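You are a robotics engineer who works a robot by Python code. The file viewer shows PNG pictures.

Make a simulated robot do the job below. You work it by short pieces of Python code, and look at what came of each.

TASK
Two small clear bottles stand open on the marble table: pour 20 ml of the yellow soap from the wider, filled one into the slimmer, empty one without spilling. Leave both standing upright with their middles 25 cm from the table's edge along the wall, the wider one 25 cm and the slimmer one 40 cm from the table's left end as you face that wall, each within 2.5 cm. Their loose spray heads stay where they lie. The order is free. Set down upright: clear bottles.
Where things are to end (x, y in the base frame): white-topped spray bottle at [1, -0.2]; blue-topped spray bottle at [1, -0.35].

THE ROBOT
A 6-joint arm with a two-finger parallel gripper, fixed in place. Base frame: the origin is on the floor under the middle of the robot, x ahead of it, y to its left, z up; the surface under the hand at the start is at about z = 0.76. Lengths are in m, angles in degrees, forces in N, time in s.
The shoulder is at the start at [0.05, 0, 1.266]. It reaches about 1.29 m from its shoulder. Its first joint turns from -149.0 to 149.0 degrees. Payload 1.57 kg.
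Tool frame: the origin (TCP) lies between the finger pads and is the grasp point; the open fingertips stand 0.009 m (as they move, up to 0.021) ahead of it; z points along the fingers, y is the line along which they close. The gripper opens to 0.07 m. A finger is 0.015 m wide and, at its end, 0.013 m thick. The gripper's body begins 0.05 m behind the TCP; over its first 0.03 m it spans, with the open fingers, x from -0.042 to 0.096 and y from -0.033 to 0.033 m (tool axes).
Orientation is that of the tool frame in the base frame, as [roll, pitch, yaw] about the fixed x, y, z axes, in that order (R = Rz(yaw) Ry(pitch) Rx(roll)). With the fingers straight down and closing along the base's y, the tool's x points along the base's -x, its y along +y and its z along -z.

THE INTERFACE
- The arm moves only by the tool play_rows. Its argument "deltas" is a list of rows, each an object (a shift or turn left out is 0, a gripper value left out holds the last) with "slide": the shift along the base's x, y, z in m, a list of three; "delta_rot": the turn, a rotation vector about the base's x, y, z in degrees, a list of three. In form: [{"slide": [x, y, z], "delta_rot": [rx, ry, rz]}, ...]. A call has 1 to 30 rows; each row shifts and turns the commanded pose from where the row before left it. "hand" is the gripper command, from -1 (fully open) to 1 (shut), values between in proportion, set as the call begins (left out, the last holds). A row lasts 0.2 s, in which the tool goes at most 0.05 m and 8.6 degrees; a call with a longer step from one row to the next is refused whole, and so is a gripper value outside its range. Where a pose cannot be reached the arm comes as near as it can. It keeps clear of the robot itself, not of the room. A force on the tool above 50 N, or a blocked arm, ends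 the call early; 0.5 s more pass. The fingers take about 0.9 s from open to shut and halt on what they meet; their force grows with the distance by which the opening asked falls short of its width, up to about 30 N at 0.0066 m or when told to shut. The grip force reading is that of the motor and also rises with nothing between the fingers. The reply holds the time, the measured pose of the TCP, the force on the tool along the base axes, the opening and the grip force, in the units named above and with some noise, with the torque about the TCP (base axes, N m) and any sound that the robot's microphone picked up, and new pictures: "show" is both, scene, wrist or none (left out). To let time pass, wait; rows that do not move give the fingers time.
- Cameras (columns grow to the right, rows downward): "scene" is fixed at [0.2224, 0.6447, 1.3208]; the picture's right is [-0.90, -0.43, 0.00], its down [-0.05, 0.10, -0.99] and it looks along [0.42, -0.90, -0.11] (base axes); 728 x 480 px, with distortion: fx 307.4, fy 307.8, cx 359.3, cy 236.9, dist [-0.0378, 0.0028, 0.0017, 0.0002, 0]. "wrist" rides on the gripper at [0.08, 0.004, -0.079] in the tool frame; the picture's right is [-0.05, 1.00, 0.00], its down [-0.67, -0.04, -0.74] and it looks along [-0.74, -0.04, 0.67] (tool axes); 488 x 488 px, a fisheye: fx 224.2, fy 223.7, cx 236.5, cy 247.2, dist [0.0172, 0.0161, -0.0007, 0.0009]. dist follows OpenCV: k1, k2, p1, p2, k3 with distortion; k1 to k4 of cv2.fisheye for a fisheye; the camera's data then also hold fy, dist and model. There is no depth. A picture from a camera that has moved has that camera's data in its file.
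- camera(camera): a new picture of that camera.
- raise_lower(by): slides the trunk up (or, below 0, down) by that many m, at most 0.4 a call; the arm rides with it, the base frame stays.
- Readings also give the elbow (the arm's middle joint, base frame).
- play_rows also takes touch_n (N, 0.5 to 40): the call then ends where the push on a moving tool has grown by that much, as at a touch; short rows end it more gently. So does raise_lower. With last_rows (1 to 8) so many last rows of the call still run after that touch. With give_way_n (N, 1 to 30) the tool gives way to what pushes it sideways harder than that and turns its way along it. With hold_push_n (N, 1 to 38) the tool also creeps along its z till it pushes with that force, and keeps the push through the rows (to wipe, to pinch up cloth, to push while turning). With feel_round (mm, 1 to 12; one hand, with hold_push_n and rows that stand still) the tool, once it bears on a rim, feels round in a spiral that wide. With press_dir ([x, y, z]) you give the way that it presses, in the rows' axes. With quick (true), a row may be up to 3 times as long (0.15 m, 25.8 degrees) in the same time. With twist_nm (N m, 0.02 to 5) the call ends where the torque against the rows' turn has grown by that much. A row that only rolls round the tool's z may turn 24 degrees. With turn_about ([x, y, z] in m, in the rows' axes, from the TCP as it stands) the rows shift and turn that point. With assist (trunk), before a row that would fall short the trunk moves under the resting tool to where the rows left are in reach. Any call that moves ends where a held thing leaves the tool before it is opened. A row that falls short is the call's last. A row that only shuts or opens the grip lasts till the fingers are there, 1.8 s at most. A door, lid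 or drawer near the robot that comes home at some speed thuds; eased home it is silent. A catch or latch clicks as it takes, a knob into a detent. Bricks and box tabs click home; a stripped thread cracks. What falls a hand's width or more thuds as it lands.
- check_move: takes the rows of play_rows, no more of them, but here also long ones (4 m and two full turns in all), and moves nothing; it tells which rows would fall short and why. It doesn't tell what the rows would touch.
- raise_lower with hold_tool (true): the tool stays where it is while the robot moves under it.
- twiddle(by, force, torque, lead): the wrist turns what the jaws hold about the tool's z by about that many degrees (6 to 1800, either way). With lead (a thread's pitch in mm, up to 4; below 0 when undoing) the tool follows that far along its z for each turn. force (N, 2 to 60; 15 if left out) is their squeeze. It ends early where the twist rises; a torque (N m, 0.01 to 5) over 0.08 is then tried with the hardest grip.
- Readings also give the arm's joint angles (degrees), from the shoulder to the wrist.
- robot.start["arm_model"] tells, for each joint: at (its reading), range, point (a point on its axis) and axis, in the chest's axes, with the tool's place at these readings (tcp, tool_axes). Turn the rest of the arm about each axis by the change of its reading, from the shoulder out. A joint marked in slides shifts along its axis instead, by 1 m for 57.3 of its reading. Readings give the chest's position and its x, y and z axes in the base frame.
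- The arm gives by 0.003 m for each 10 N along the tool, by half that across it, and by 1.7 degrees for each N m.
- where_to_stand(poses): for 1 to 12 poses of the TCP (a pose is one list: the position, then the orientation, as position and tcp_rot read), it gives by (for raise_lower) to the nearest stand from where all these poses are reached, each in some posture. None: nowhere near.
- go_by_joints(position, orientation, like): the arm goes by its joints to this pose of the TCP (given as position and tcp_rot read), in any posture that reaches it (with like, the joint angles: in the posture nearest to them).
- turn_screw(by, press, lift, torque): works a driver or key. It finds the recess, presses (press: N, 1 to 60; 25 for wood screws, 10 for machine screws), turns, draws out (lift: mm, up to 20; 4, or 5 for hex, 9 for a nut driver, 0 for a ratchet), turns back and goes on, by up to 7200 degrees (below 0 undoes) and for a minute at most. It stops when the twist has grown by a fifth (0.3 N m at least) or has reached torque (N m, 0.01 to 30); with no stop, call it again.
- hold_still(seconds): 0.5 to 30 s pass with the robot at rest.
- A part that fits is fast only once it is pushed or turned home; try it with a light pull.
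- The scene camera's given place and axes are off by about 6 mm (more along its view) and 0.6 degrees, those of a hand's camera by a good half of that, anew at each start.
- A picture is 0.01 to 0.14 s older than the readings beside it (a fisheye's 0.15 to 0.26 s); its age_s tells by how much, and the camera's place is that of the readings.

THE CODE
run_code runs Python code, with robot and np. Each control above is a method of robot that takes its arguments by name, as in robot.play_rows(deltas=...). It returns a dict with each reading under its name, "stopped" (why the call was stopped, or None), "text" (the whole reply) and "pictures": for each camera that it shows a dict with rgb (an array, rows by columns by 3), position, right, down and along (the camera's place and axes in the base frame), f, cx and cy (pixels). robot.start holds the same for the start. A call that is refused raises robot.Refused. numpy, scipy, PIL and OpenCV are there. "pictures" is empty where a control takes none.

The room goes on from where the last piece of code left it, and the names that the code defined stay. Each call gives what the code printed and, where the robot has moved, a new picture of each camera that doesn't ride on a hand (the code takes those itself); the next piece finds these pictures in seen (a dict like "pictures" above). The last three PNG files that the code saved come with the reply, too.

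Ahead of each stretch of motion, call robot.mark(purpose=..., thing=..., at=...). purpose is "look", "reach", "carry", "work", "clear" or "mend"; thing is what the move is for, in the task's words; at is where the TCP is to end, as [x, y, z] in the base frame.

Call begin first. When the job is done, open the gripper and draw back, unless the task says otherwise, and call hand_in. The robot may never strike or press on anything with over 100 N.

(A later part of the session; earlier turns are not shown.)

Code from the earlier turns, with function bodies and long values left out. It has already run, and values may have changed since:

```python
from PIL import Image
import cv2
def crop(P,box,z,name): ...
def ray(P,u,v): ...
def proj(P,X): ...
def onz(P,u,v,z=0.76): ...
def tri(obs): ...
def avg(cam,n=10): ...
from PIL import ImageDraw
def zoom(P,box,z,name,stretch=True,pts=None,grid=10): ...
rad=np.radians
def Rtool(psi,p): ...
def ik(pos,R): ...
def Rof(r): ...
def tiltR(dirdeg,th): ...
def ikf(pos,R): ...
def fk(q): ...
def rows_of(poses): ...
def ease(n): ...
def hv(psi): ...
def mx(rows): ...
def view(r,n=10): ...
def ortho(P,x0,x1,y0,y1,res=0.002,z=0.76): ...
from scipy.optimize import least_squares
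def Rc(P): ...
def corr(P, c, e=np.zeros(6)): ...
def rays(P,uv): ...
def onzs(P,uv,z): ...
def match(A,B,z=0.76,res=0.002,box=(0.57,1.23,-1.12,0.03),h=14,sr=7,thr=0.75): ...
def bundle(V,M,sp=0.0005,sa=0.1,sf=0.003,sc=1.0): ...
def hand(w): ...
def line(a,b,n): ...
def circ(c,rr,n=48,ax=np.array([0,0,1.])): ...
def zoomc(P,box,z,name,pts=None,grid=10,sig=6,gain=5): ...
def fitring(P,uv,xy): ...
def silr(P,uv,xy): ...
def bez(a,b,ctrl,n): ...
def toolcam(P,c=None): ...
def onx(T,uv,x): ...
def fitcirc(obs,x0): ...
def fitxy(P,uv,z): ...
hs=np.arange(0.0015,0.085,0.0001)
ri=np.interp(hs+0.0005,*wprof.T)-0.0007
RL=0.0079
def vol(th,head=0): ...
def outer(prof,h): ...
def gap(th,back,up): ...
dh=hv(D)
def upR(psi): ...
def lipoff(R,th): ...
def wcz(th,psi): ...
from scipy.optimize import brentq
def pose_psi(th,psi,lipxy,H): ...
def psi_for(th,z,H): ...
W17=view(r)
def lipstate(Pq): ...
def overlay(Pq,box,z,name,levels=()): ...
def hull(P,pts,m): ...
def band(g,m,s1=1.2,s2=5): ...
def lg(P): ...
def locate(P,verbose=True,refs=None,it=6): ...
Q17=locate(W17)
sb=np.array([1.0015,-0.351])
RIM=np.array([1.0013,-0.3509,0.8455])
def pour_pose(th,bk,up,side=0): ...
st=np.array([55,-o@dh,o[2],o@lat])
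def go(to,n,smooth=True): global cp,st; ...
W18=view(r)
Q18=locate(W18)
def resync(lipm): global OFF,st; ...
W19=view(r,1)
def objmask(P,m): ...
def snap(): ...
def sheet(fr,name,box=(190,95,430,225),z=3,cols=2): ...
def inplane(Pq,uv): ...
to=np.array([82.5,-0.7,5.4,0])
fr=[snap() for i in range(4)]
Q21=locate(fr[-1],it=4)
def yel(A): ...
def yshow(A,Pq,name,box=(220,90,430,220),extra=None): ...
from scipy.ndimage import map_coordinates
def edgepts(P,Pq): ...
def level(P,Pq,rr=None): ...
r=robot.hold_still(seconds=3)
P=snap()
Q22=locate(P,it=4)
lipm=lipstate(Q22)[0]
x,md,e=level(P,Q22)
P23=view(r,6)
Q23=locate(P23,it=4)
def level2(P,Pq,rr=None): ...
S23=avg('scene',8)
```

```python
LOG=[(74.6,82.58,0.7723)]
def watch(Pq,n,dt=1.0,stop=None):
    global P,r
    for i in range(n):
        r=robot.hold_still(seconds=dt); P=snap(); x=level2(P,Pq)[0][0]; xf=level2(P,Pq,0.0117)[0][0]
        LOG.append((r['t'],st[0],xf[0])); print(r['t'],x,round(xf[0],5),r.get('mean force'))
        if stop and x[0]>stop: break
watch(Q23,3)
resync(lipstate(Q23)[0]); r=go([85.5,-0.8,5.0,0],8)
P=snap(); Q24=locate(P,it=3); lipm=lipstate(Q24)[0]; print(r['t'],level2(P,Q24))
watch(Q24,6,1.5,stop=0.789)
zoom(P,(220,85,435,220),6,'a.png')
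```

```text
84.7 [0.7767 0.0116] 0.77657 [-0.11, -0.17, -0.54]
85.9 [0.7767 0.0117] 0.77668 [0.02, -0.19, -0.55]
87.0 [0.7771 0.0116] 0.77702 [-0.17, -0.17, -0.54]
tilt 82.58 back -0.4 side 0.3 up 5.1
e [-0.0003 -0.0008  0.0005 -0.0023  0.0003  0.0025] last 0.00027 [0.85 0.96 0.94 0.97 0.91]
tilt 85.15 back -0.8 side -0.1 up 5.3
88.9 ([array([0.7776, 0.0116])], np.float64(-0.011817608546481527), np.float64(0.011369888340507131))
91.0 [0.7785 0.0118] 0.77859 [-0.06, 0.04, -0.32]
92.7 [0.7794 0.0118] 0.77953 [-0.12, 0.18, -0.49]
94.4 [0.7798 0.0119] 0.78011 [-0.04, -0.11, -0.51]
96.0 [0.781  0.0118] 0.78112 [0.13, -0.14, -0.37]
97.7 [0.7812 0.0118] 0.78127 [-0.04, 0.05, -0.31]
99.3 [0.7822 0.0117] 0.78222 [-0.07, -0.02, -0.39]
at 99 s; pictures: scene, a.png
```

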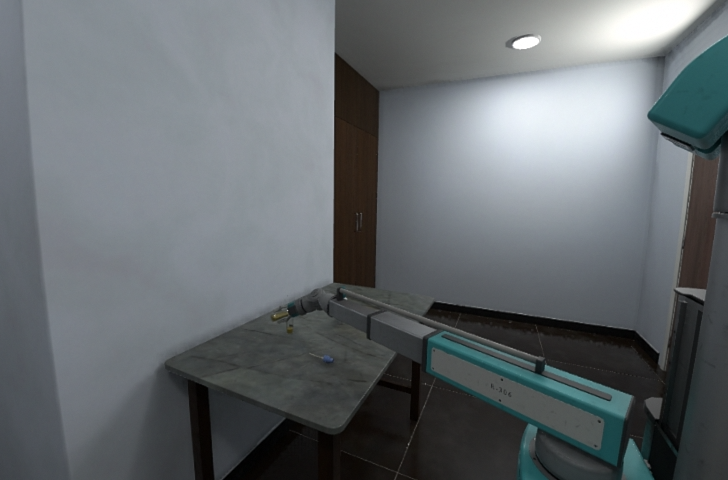

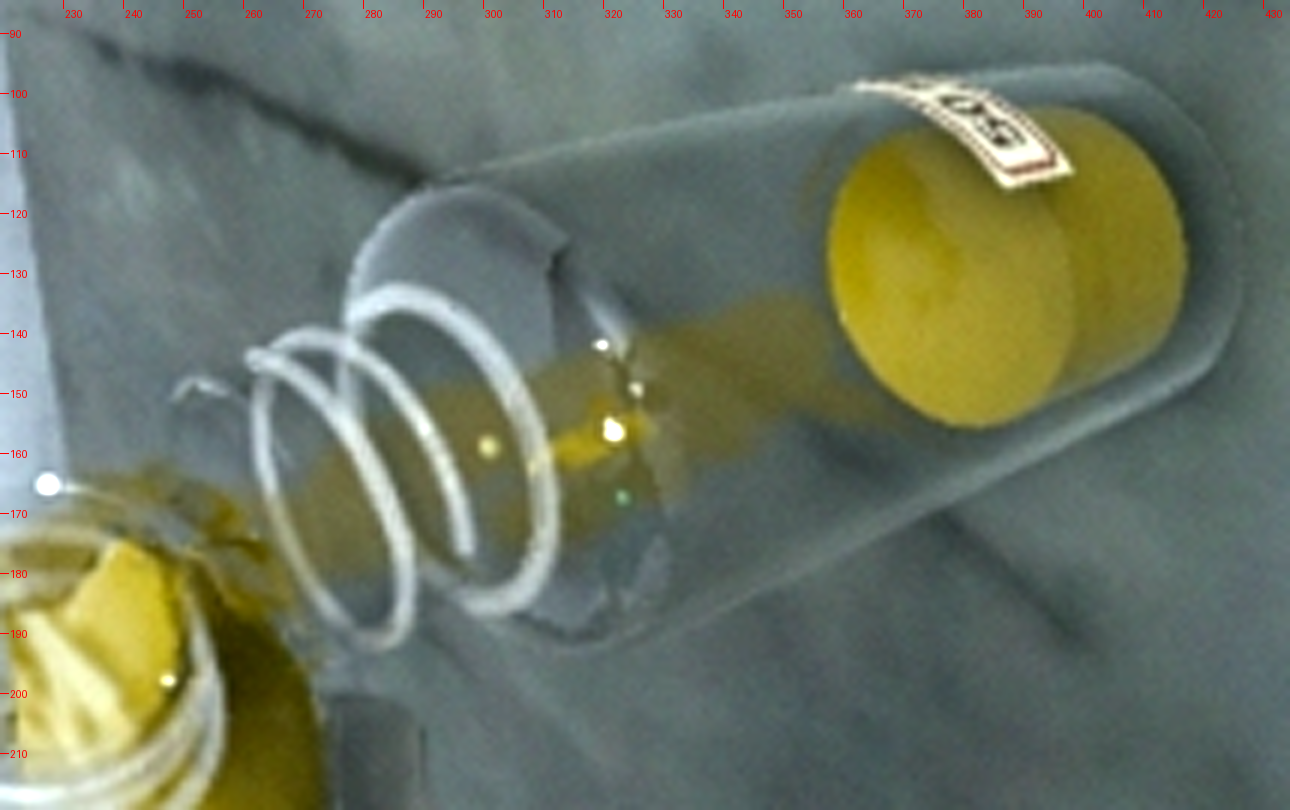

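```python
P25=view(r,6); S25=avg('scene',8); r=robot.hold_still(seconds=0.5); print(r['t'])
Q25=locate(P25,it=4); lip,m,a=lipstate(Q25); print(level2(P25,Q25))
def surf(Pq,Vml):
    lip,m,a=lipstate(Pq); th=np.degrees(np.arccos(a[2])); hd=brentq(lambda h:vol(th,h)-Vml,-0.03,0.03); print(Vml,'head',hd)
    dn=(lip-m)/RL; sd=np.cross(a,dn); z=lip[2]+hd; pts=[]
    for i in range(0,len(hs),20):
        c=m+a*(hs[i]-0.085); x=(z-c[2])/dn[2]
        if abs(x)<ri[i]:
            w=np.sqrt(ri[i]**2-x*x); pts+=[c+dn*x+sd*w*s for s in ((-1,1) if i else np.linspace(-1,1,15))]
    return proj(Pq,pts)
def two(P,Pq,v1,v2,name):
    box=(180,155,290,285);z=9
    zoom(P,box,z,name,pts=surf(Pq,v1)); im=Image.open(name); d=ImageDraw.Draw(im)
    for u,v in surf(Pq,v2):
        x=(u-box[0]+.5)*z;y=(v-box[1]+.5)*z; d.ellipse([x-1,y-1,x+1,y+1],fill=(0,255,255))
    im.save(name)
two(P25,Q25,30.3,36.5,'a.png'); two(W18,Q18,45.3,51.5,'b.png'); zoom(S25,(262,300,310,345),20,'c.png',grid=5)
```

```text
101.5
e [ 0.0001 -0.0008  0.0003 -0.0004  0.0011  0.003 ] last 7e-05 [0.86 0.97 0.95 0.97 0.92]
tilt 85.23 back -0.5 side 0.2 up 5.2
([array([0.7831, 0.0117])], np.float64(-0.011755346171475261), np.float64(0.011528934650857019))
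tilt 85.23 back -0.5 side 0.2 up 5.2
30.3 head 0.0023446821475836296
tilt 85.23 back -0.5 side 0.2 up 5.2
36.5 head 0.0047138867571322775
tilt 70.50 back 1.7 side 0.6 up 9.1
45.3 head -0.003815669815132566
tilt 70.50 back 1.7 side 0.6 up 9.1
51.5 head -0.0008095348284091055
at 101 s; pictures: scene, a.png, b.png, c.png
```

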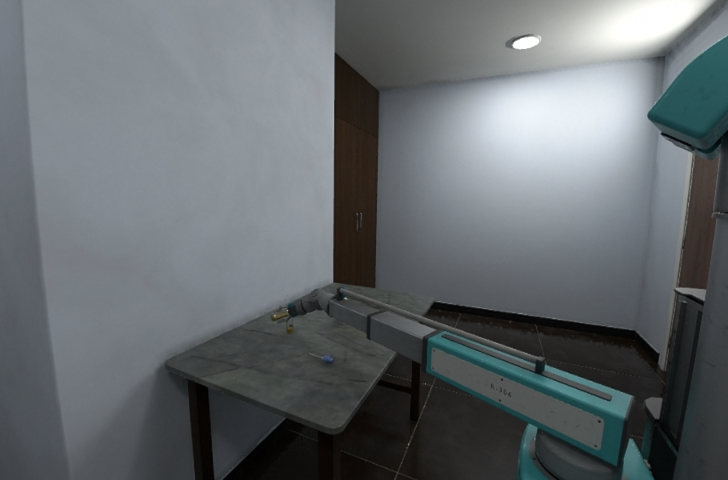

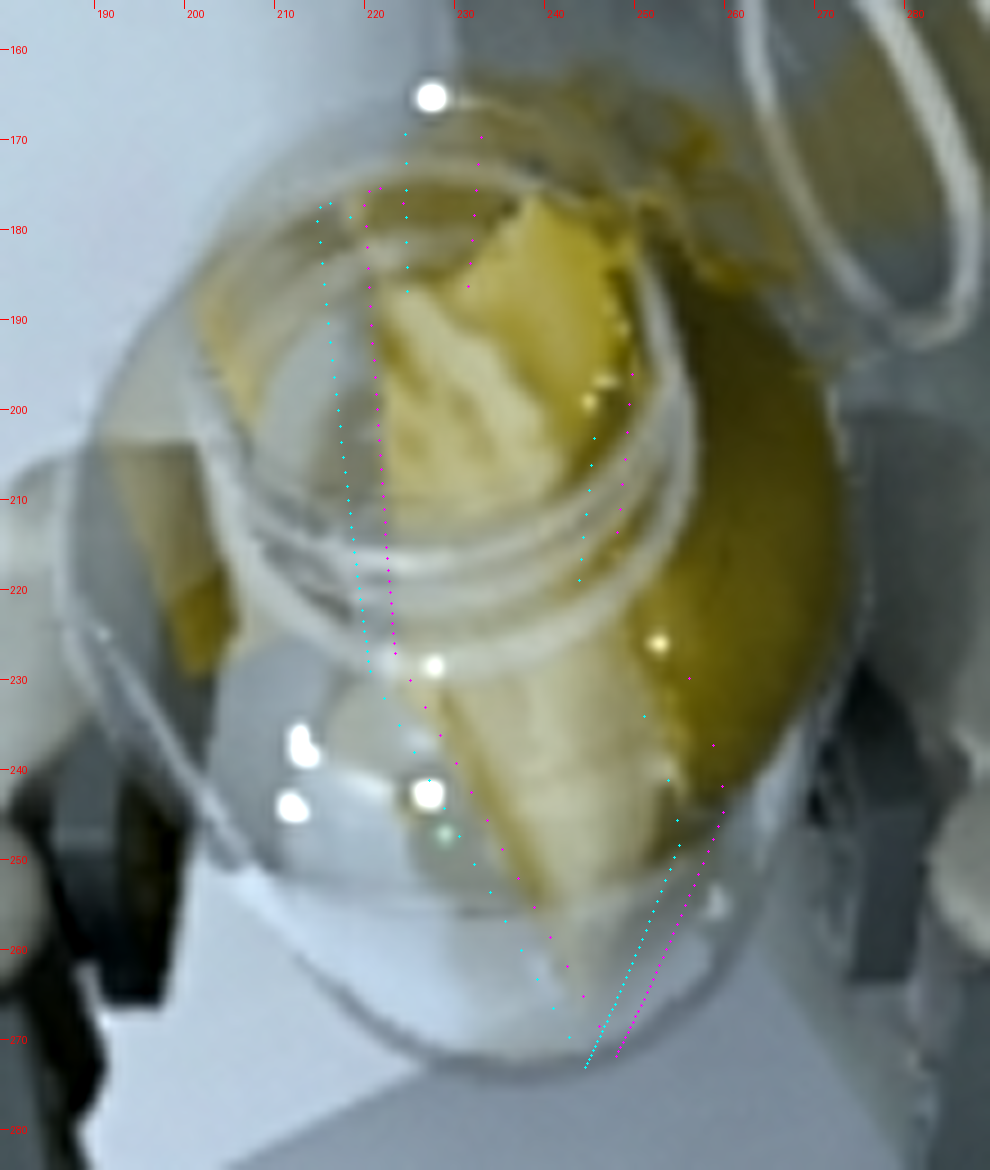

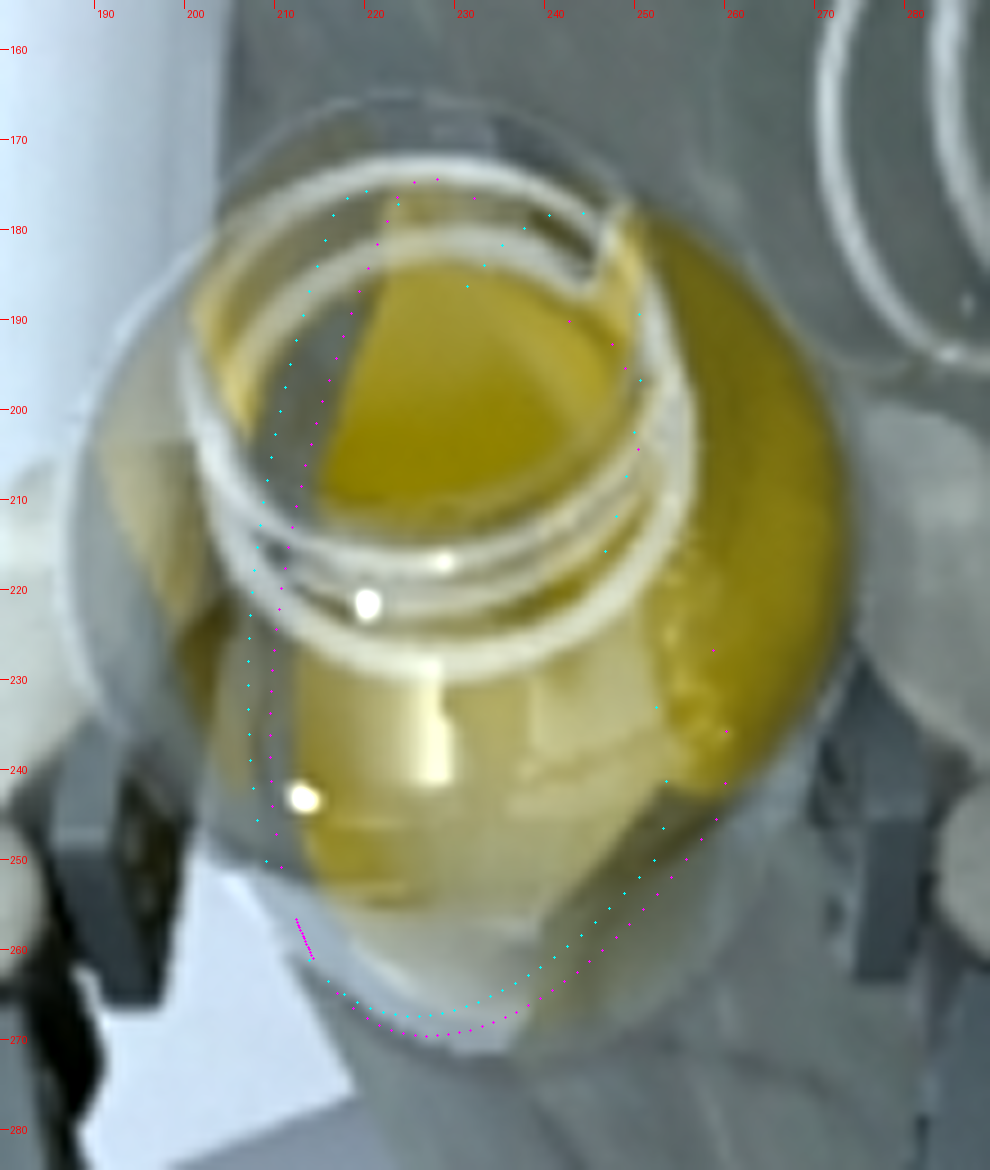

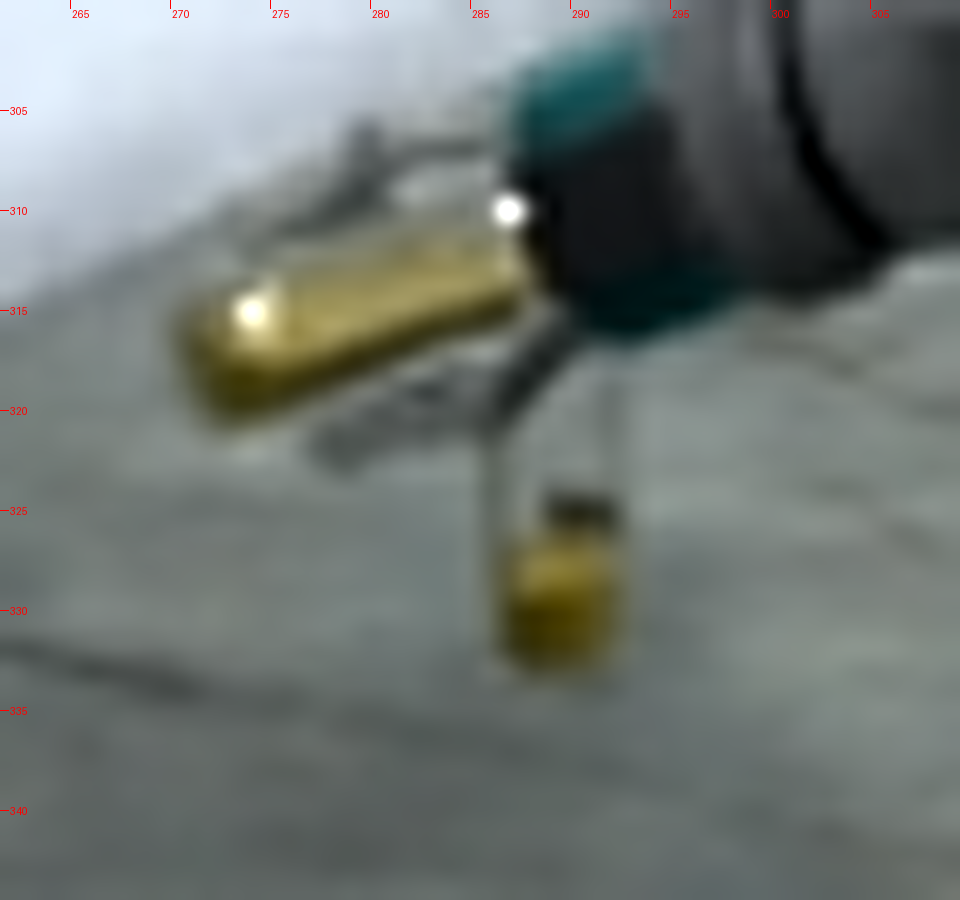

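```python
watch(Q25,5,2.0,stop=0.789)
P26=view(r,6); Q26=locate(P26,it=4); print(level2(P26,Q26))
Q19=locate(W19,it=5)
def mini(P,Pq,Vs,box=(185,160,285,280),z=6):
    zoom(P,box,z,'t.jpg'); im=Image.open('t.jpg').copy(); d=ImageDraw.Draw(im)
    for Vv,col in zip(Vs,((255,0,255),(0,255,255))):
        for u,v in surf(Pq,Vv):
            x=(u-box[0]+.5)*z;y=(v-box[1]+.5)*z; d.ellipse([x-1,y-1,x+1,y+1],fill=col)
    return np.array(im)
Image.fromarray(np.hstack([mini(W17,Q17,[45.3]),mini(W19,Q19,[45.3])])).save('a.png')
Image.fromarray(np.hstack([mini(P23,Q23,[36]),mini(P26,Q26,[28])])).save('b.png')
zoom(P26,(220,85,435,220),6,'c.png')
```

```text
106.1 [0.784  0.0117] 0.78405 [-0.02, 0.03, -0.45]
108.3 [0.7843 0.0118] 0.78437 [0.04, 0.03, -0.27]
110.4 [0.7843 0.0118] 0.78438 [-0.01, 0.09, -0.44]
112.4 [0.7843 0.0118] 0.7844 [-0.1, -0.02, -0.5]
114.4 [0.7843 0.0118] 0.7844 [0.09, -0.06, -0.46]
e [ 0.0001 -0.0008  0.0003 -0.0004  0.001   0.0029] last 7e-05 [0.86 0.97 0.95 0.97 0.92]
([array([0.7844, 0.0117])], np.float64(-0.011744711340499134), np.float64(0.011632944322217117))
e [ 0.0023 -0.0001  0.0019 -0.0047  0.0012  0.0015] last 3e-05 [0.83 0.97 0.93 0.98 0.87]
tilt 54.62 back 29.0 side -0.3 up 12.1
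45.3 head -0.015190126425545042
tilt 78.06 back 1.9 side 0.5 up 5.2
45.3 head 0.002328124959751006
tilt 82.58 back -0.4 side 0.3 up 5.1
36 head 0.0023723738870389966
tilt 85.23 back -0.5 side 0.2 up 5.2
28 head 0.001452098870122785
at 114 s; pictures: scene, a.png, b.png, c.png
```

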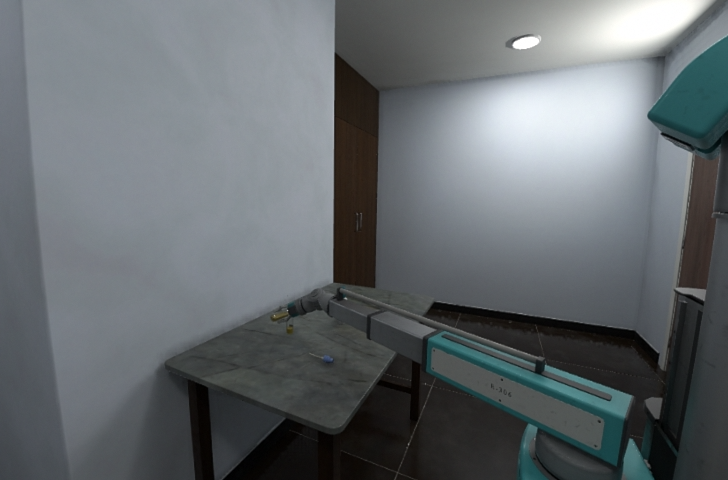

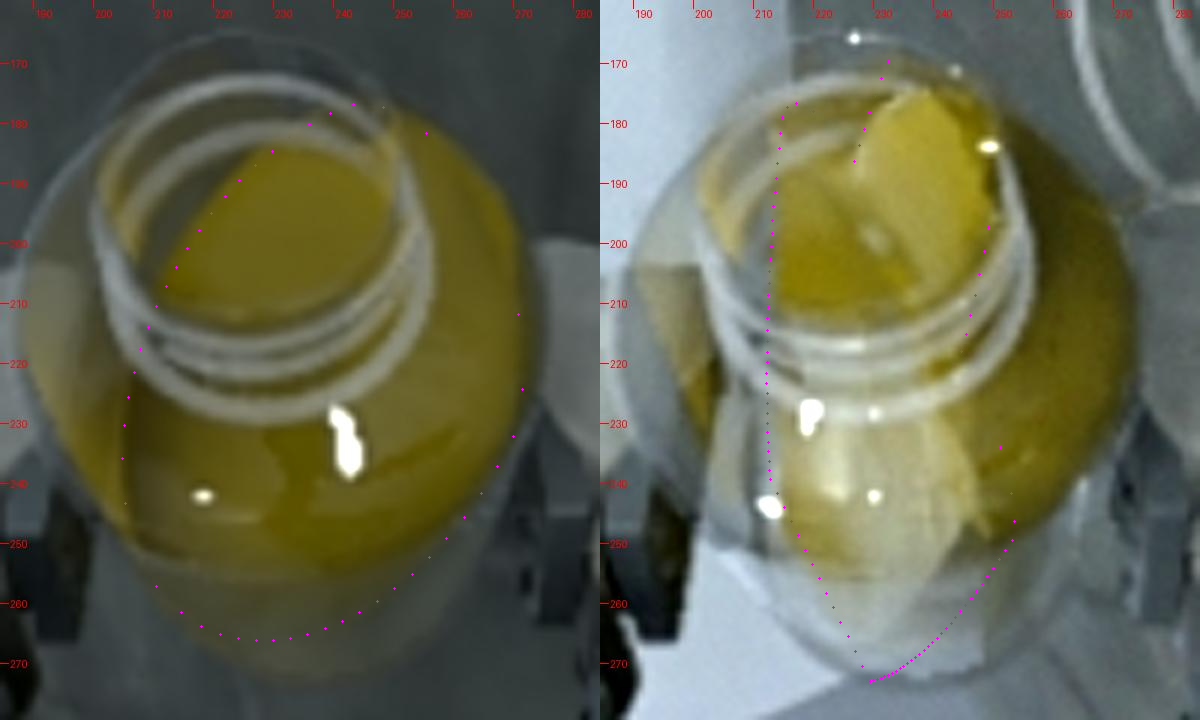

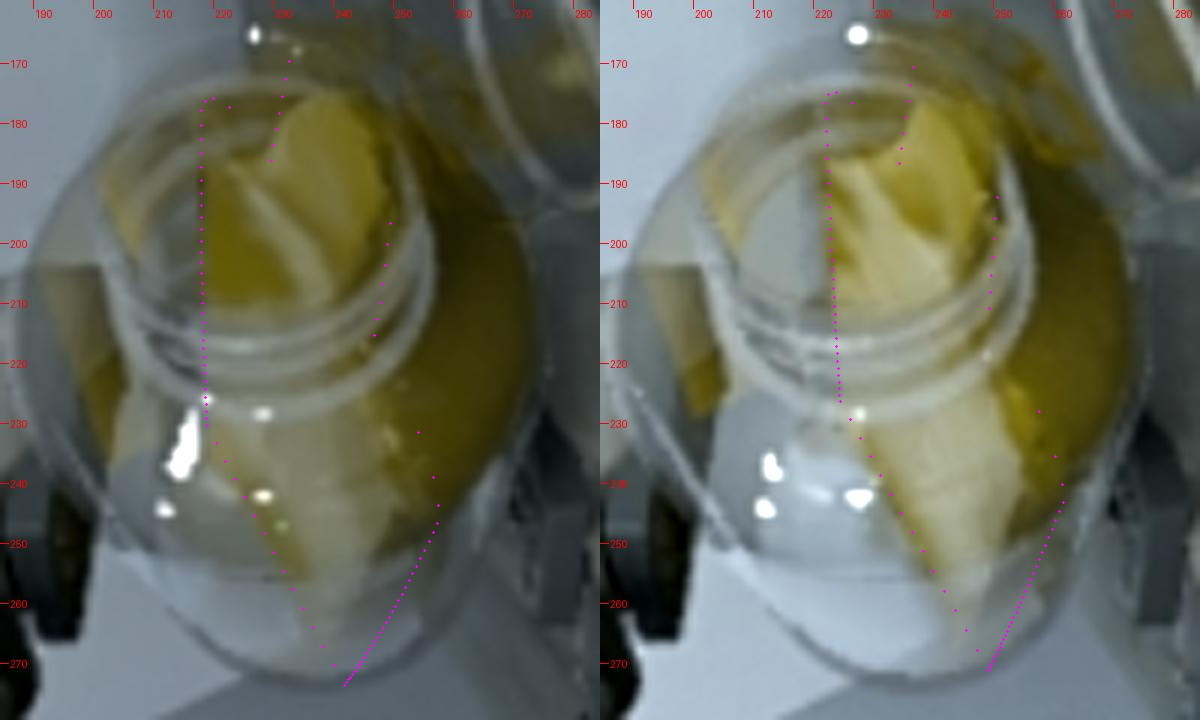

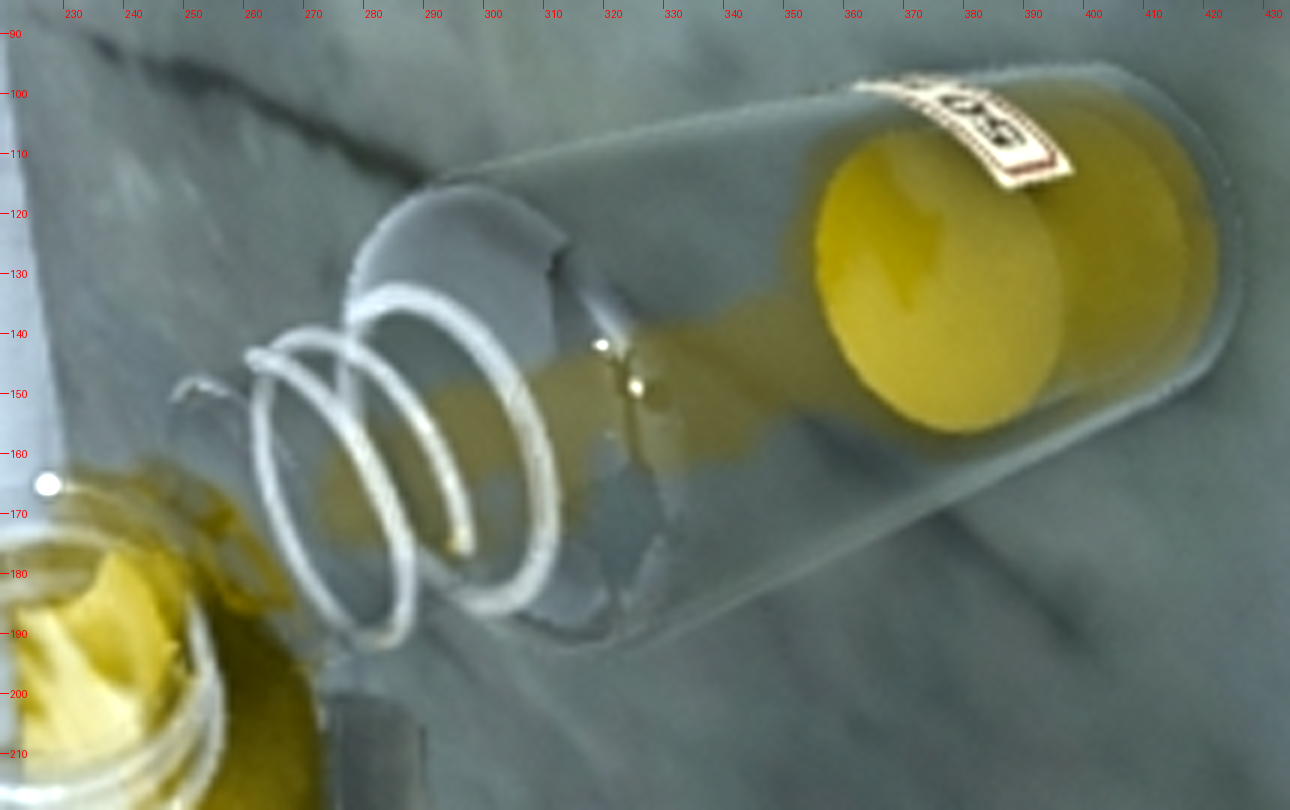

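```python
y=yel(P26); 
for z in (0.768,0.775,0.781):
    c=np.array([*sb,z]); v=c-Q26['position']; v[2]=0; v/=np.linalg.norm(v); n=np.cross([0,0,1],v)
    rs=np.arange(0.010,0.0171,0.0005)
    for sg in (1,-1): print(z,sg,map_coordinates(y,proj(Q26,c+sg*rs[:,None]*n).T[::-1],order=1).round(0))
resync(lipstate(Q26)[0]); r=go([88.2,-0.3,4.8,0],8)
P=snap(); Q27=locate(P,it=4); lipm=lipstate(Q27)[0]; print(r['t'],level2(P,Q27))
watch(Q27,8,1.5,stop=0.7900)
zoom(P,(220,80,440,220),6,'a.png')
```

```text
0.768 1 [24. 21. 19. 17. 16. 14. 12.  9.  6.  2. -1. -3. -3. -3. -3.]
0.768 -1 [ 9.  9.  9.  9.  9.  9.  9.  8.  5.  2. -1. -3. -4. -4. -3.]
0.775 1 [31. 27. 20. 14. 10.  7.  6.  6.  5.  2. -1. -2. -2. -2. -2.]
0.775 -1 [19. 17. 14. 12. 11. 10. 10.  9.  9.  8.  7.  5.  2. -1. -2.]
0.781 1 [39. 38. 35. 28. 19. 11.  6.  4.  2. -0. -2. -2. -2. -2. -2.]
0.781 -1 [28. 27. 25. 20. 15. 10.  7.  4.  2.  3.  4.  5.  3. -0. -2.]
tilt 85.23 back -0.5 side 0.2 up 5.2
e [ 0.0016 -0.0002  0.0005 -0.0055 -0.0005 -0.0004] last 9e-05 [0.86 0.96 0.95 0.98 0.92]
tilt 87.75 back -1.1 side 0.4 up 5.2
116.1 ([array([0.7843, 0.0118])], np.float64(-0.011743378555906108), np.float64(0.011469697860451277))
117.6 [0.7842 0.0117] 0.78416 [-0.01, -0.06, -0.57]
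119.1 [0.7842 0.0117] 0.78418 [-0.1, -0.07, -0.31]
120.6 [0.7842 0.0116] 0.78415 [0.06, 0.0, -0.44]
122.1 [0.7842 0.0117] 0.78416 [-0.2, -0.06, -0.46]
123.6 [0.7843 0.0117] 0.78424 [0.12, -0.09, -0.35]
125.1 [0.7842 0.0117] 0.78416 [0.22, -0.09, -0.42]
126.6 [0.7843 0.0117] 0.78422 [-0.16, 0.23, -0.46]
128.1 [0.7842 0.0117] 0.78412 [0.13, 0.0, -0.42]
at 128 s; pictures: scene, a.png
```

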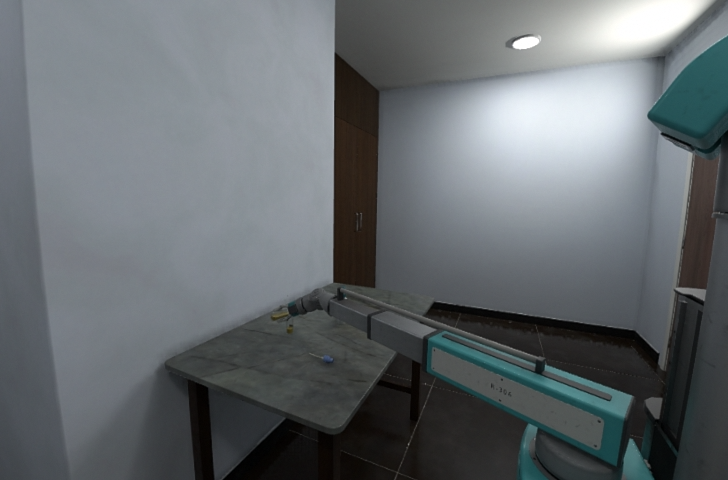

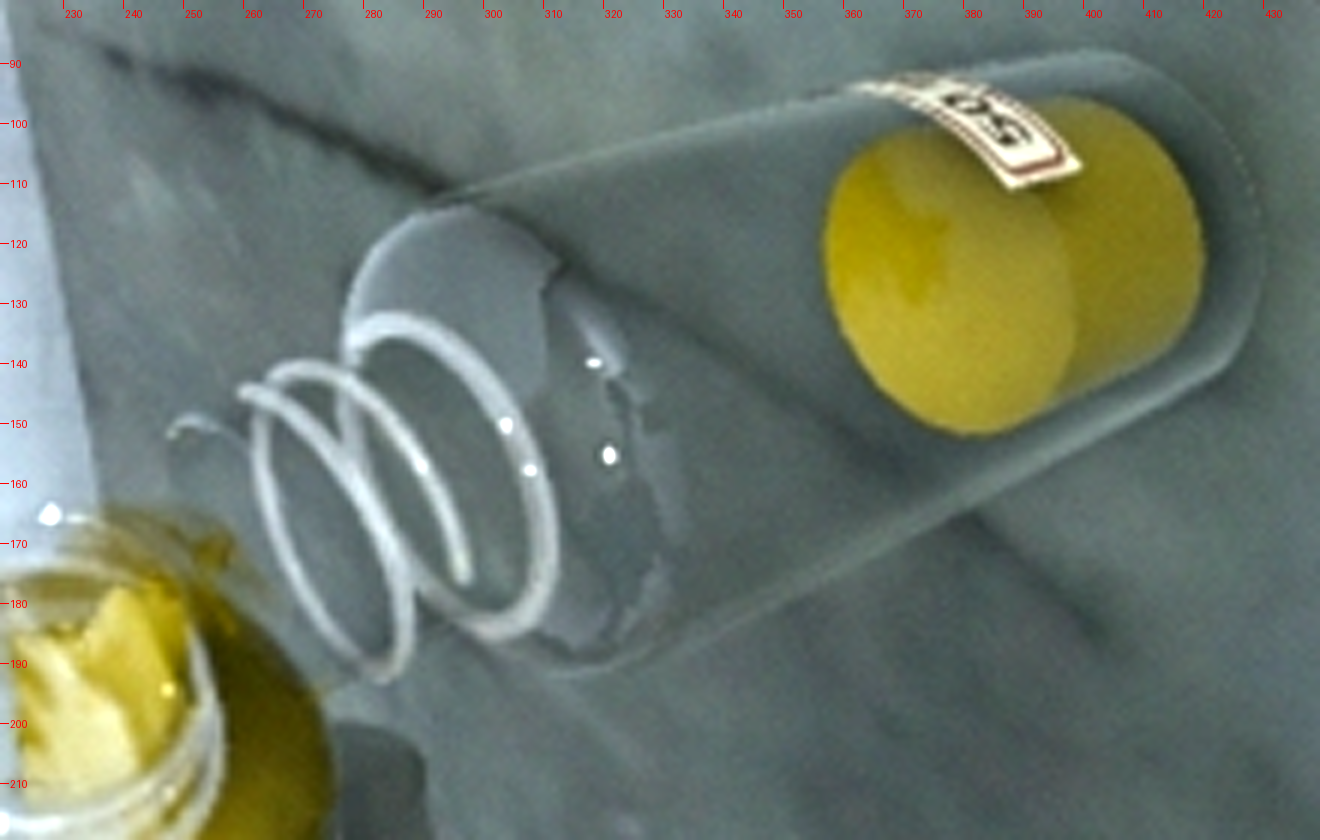

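```python
resync(lipm); BACK=[77,0.3,7.2,0]; print(gap(77,0.0003,0.0072))
Pq=Q27; hist=[]; done=False
for step in range(3):
    r=go([st[0]+1.3,-0.2,4.8,0],3); P=snap(); Pq=locate(P,it=3,verbose=False); lipm=lipstate(Pq)[0]
    hist=[]
    for i in range(40):
        r=robot.hold_still(seconds=0.6); P=snap(); z=level2(P,Pq,0.0117)[0][0][0]; hist.append((r['t'],z)); print(r['t'],round(z,4),end='; ')
        h=np.array(hist[-5:]); rate=np.polyfit(h[:,0],h[:,1],1)[0] if len(h)>2 else 0
        if z+max(rate,0)*1.5>=0.7908: done=True; break
        if len(hist)>=8 and hist[-1][1]-hist[-8][1]<0.0003: break
    if done: break
zoom(P,(220,70,445,220),5,'a.png')
if done:
    resync(lipm); r=go(BACK,6); r=robot.hold_still(seconds=3); print(r['text'])
    P28=view(r,4); Q28=locate(P28,it=4); lipm=lipstate(Q28)[0]; print(level2(P28,Q28)); zoom(P28,(180,90,430,285),5,'b.png')
```

```text
0.0027873257512838067
tilt 89.31 back -0.0 side -0.3 up 4.5
130.3 0.7848; 131.0 0.7848; 131.8 0.7848; 132.5 0.7848; 133.3 0.7848; 134.0 0.7848; 134.7 0.7848; 135.3 0.7848; tilt 90.28 back -0.2 side -0.6 up 4.7
136.7 0.7842; 137.3 0.7842; 137.9 0.7842; 138.5 0.7842; 139.1 0.7842; 139.7 0.7842; 140.3 0.7842; 140.9 0.7842; tilt 91.87 back -0.5 side -0.5 up 4.5
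142.6 0.7833; 143.2 0.7833; 143.8 0.7833; 144.4 0.7834; 145.0 0.7833; 145.6 0.7834; 146.2 0.7834; 146.8 0.7834;
at 147 s; pictures: scene, a.png
```

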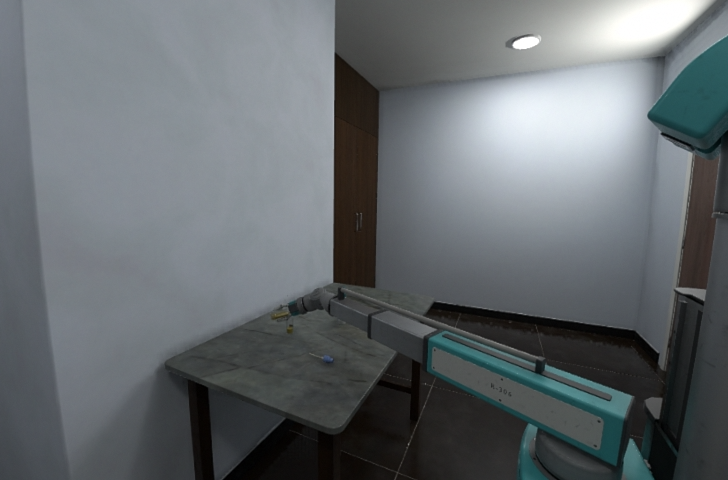

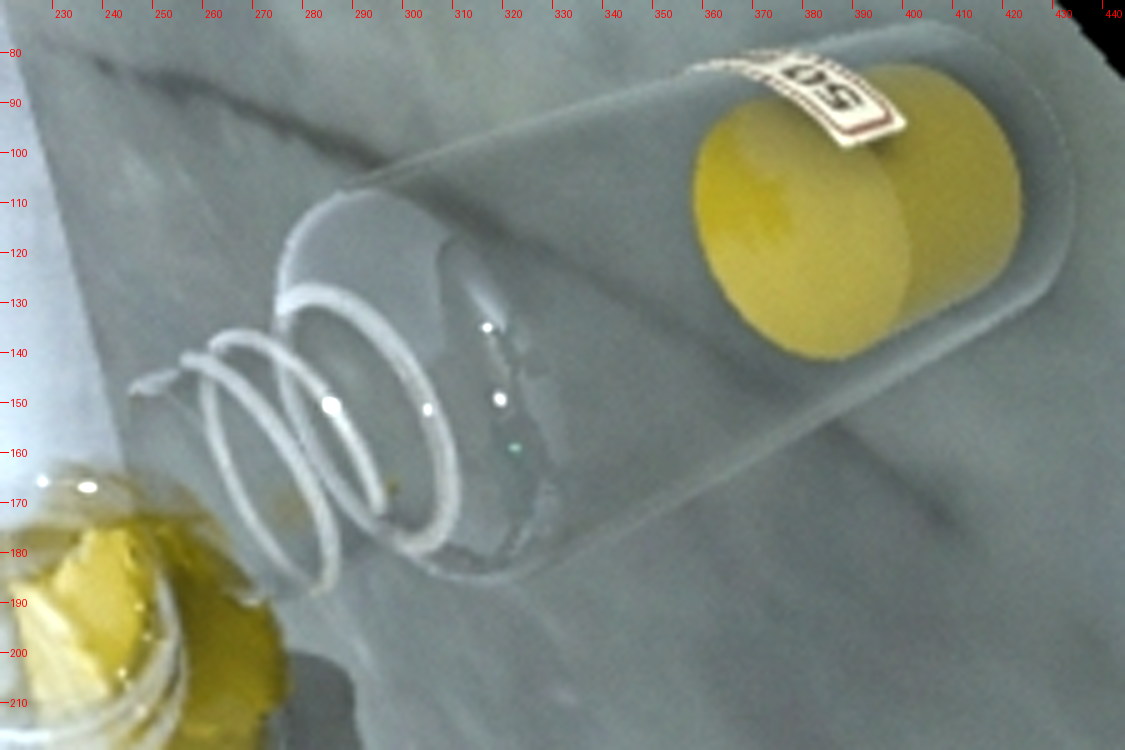

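```python
fr=[snap() for i in range(2)]; P=fr[-1]; print(level2(P,Pq))
Pq=locate(P,it=6); lipm=lipstate(Pq)[0]; print(level2(P,Pq))
Image.fromarray(mini(P,Pq,[28.3,20],z=8)).save('b.png'); zoom(P,(0,0,488,488),2,'a.png',grid=50)
```

```text
([array([0.784 , 0.0111])], np.float64(-0.012229910994618839), np.float64(0.011319298317197177))
e [ 0.0009 -0.0008  0.001  -0.0014  0.0011  0.0017] last 0.0 [0.88 0.96 0.95 0.97 0.92]
tilt 91.95 back -0.2 side -0.1 up 4.8
([array([0.7844, 0.0116])], np.float64(-0.011715048543251758), np.float64(0.011550771941010049))
tilt 91.95 back -0.2 side -0.1 up 4.8
28.3 head 0.006994925108941283
tilt 91.95 back -0.2 side -0.1 up 4.8
20 head 0.0037520079826849463
at 147 s; pictures: b.png, a.png
```

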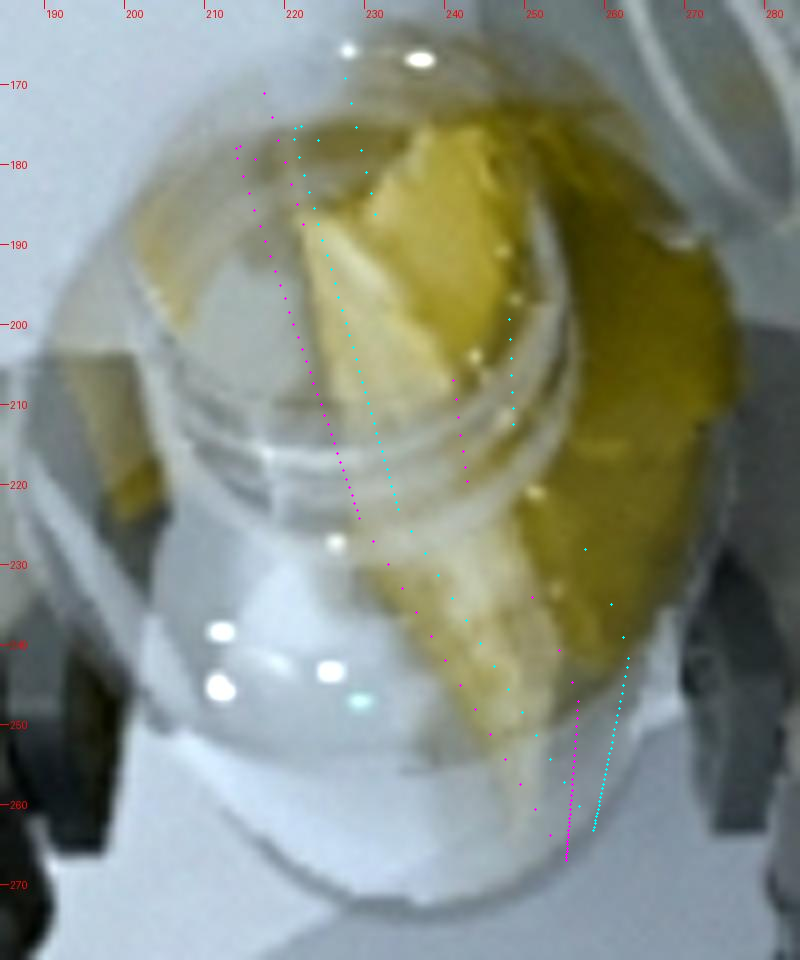

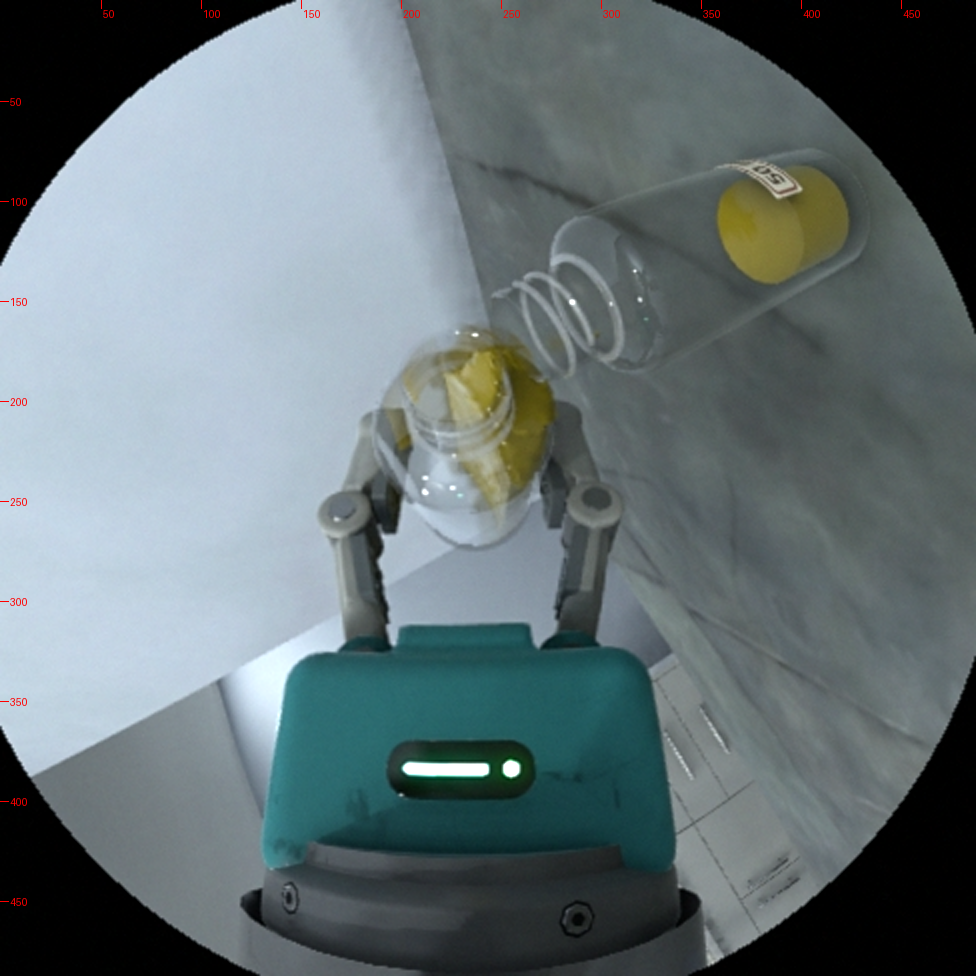

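```python
P29=view(r,12); Q29=Pq; S29=avg('scene',16)
zoom(P29,(205,135,310,280),8,'a.png'); zoom(S29,(262,300,310,345),20,'b.png',grid=5); zoom(P26,(205,135,310,280),8,'c.png')
```

```text
at 147 s; pictures: a.png, b.png, c.png
```

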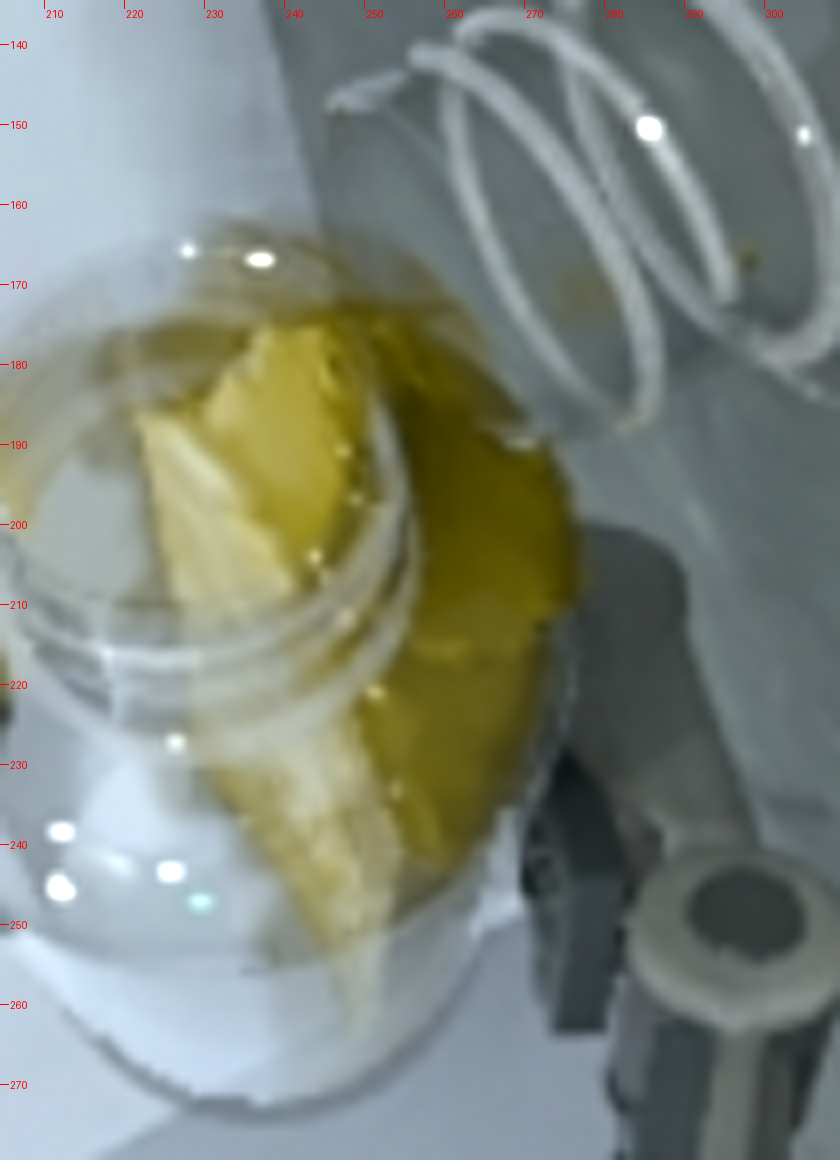

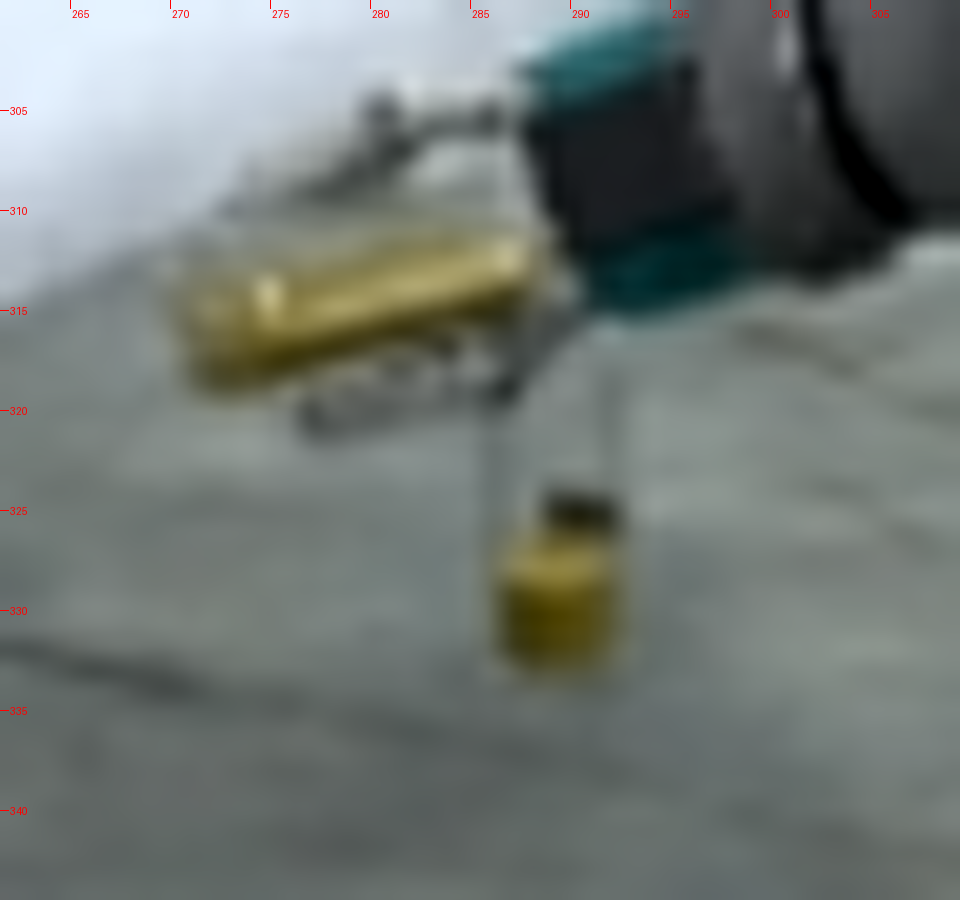

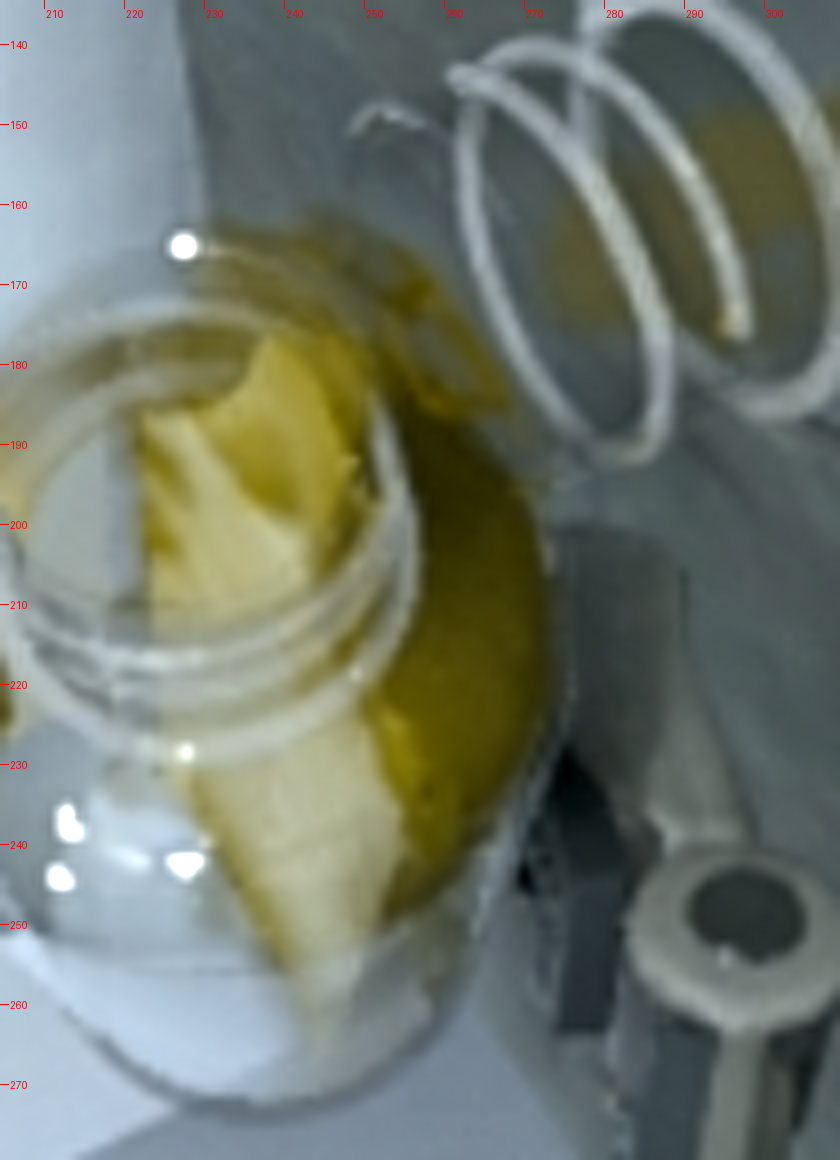

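```python
resync(lipm); print(st)
r=go([88.2,-0.3,5.3,0],2); fr=[snap()]
for i in range(5):
    r=robot.hold_still(seconds=0.5); fr.append(snap()); print(r['t'],end=' ')
P=fr[-1]; Pq=locate(P,it=6); lipm=lipstate(Pq)[0]; print([level2(p,Pq,0.0117)[0][0][0].round(4) for p in fr])
sheet(fr,'a.png',box=(180,85,430,280),z=2,cols=3); Image.fromarray(mini(P,Pq,[28.3,20],z=8)).save('b.png')
```

```text
[92.1    -0.2375  4.8011 -0.1122]
148.0 148.5 149.0 149.5 150.0 e [ 0.0018 -0.001   0.0007 -0.0001 -0.0002  0.0008] last 1e-05 [0.86 0.96 0.94 0.97 0.92]
tilt 88.33 back 0.1 side -0.3 up 5.3
[np.float64(0.7848), np.float64(0.7843), np.float64(0.7844), np.float64(0.7844), np.float64(0.7843), np.float64(0.7843)]
tilt 88.33 back 0.1 side -0.3 up 5.3
28.3 head 0.004101072174843091
tilt 88.33 back 0.1 side -0.3 up 5.3
20 head 0.0008073926155606806
at 150 s; pictures: scene, a.png, b.png
```

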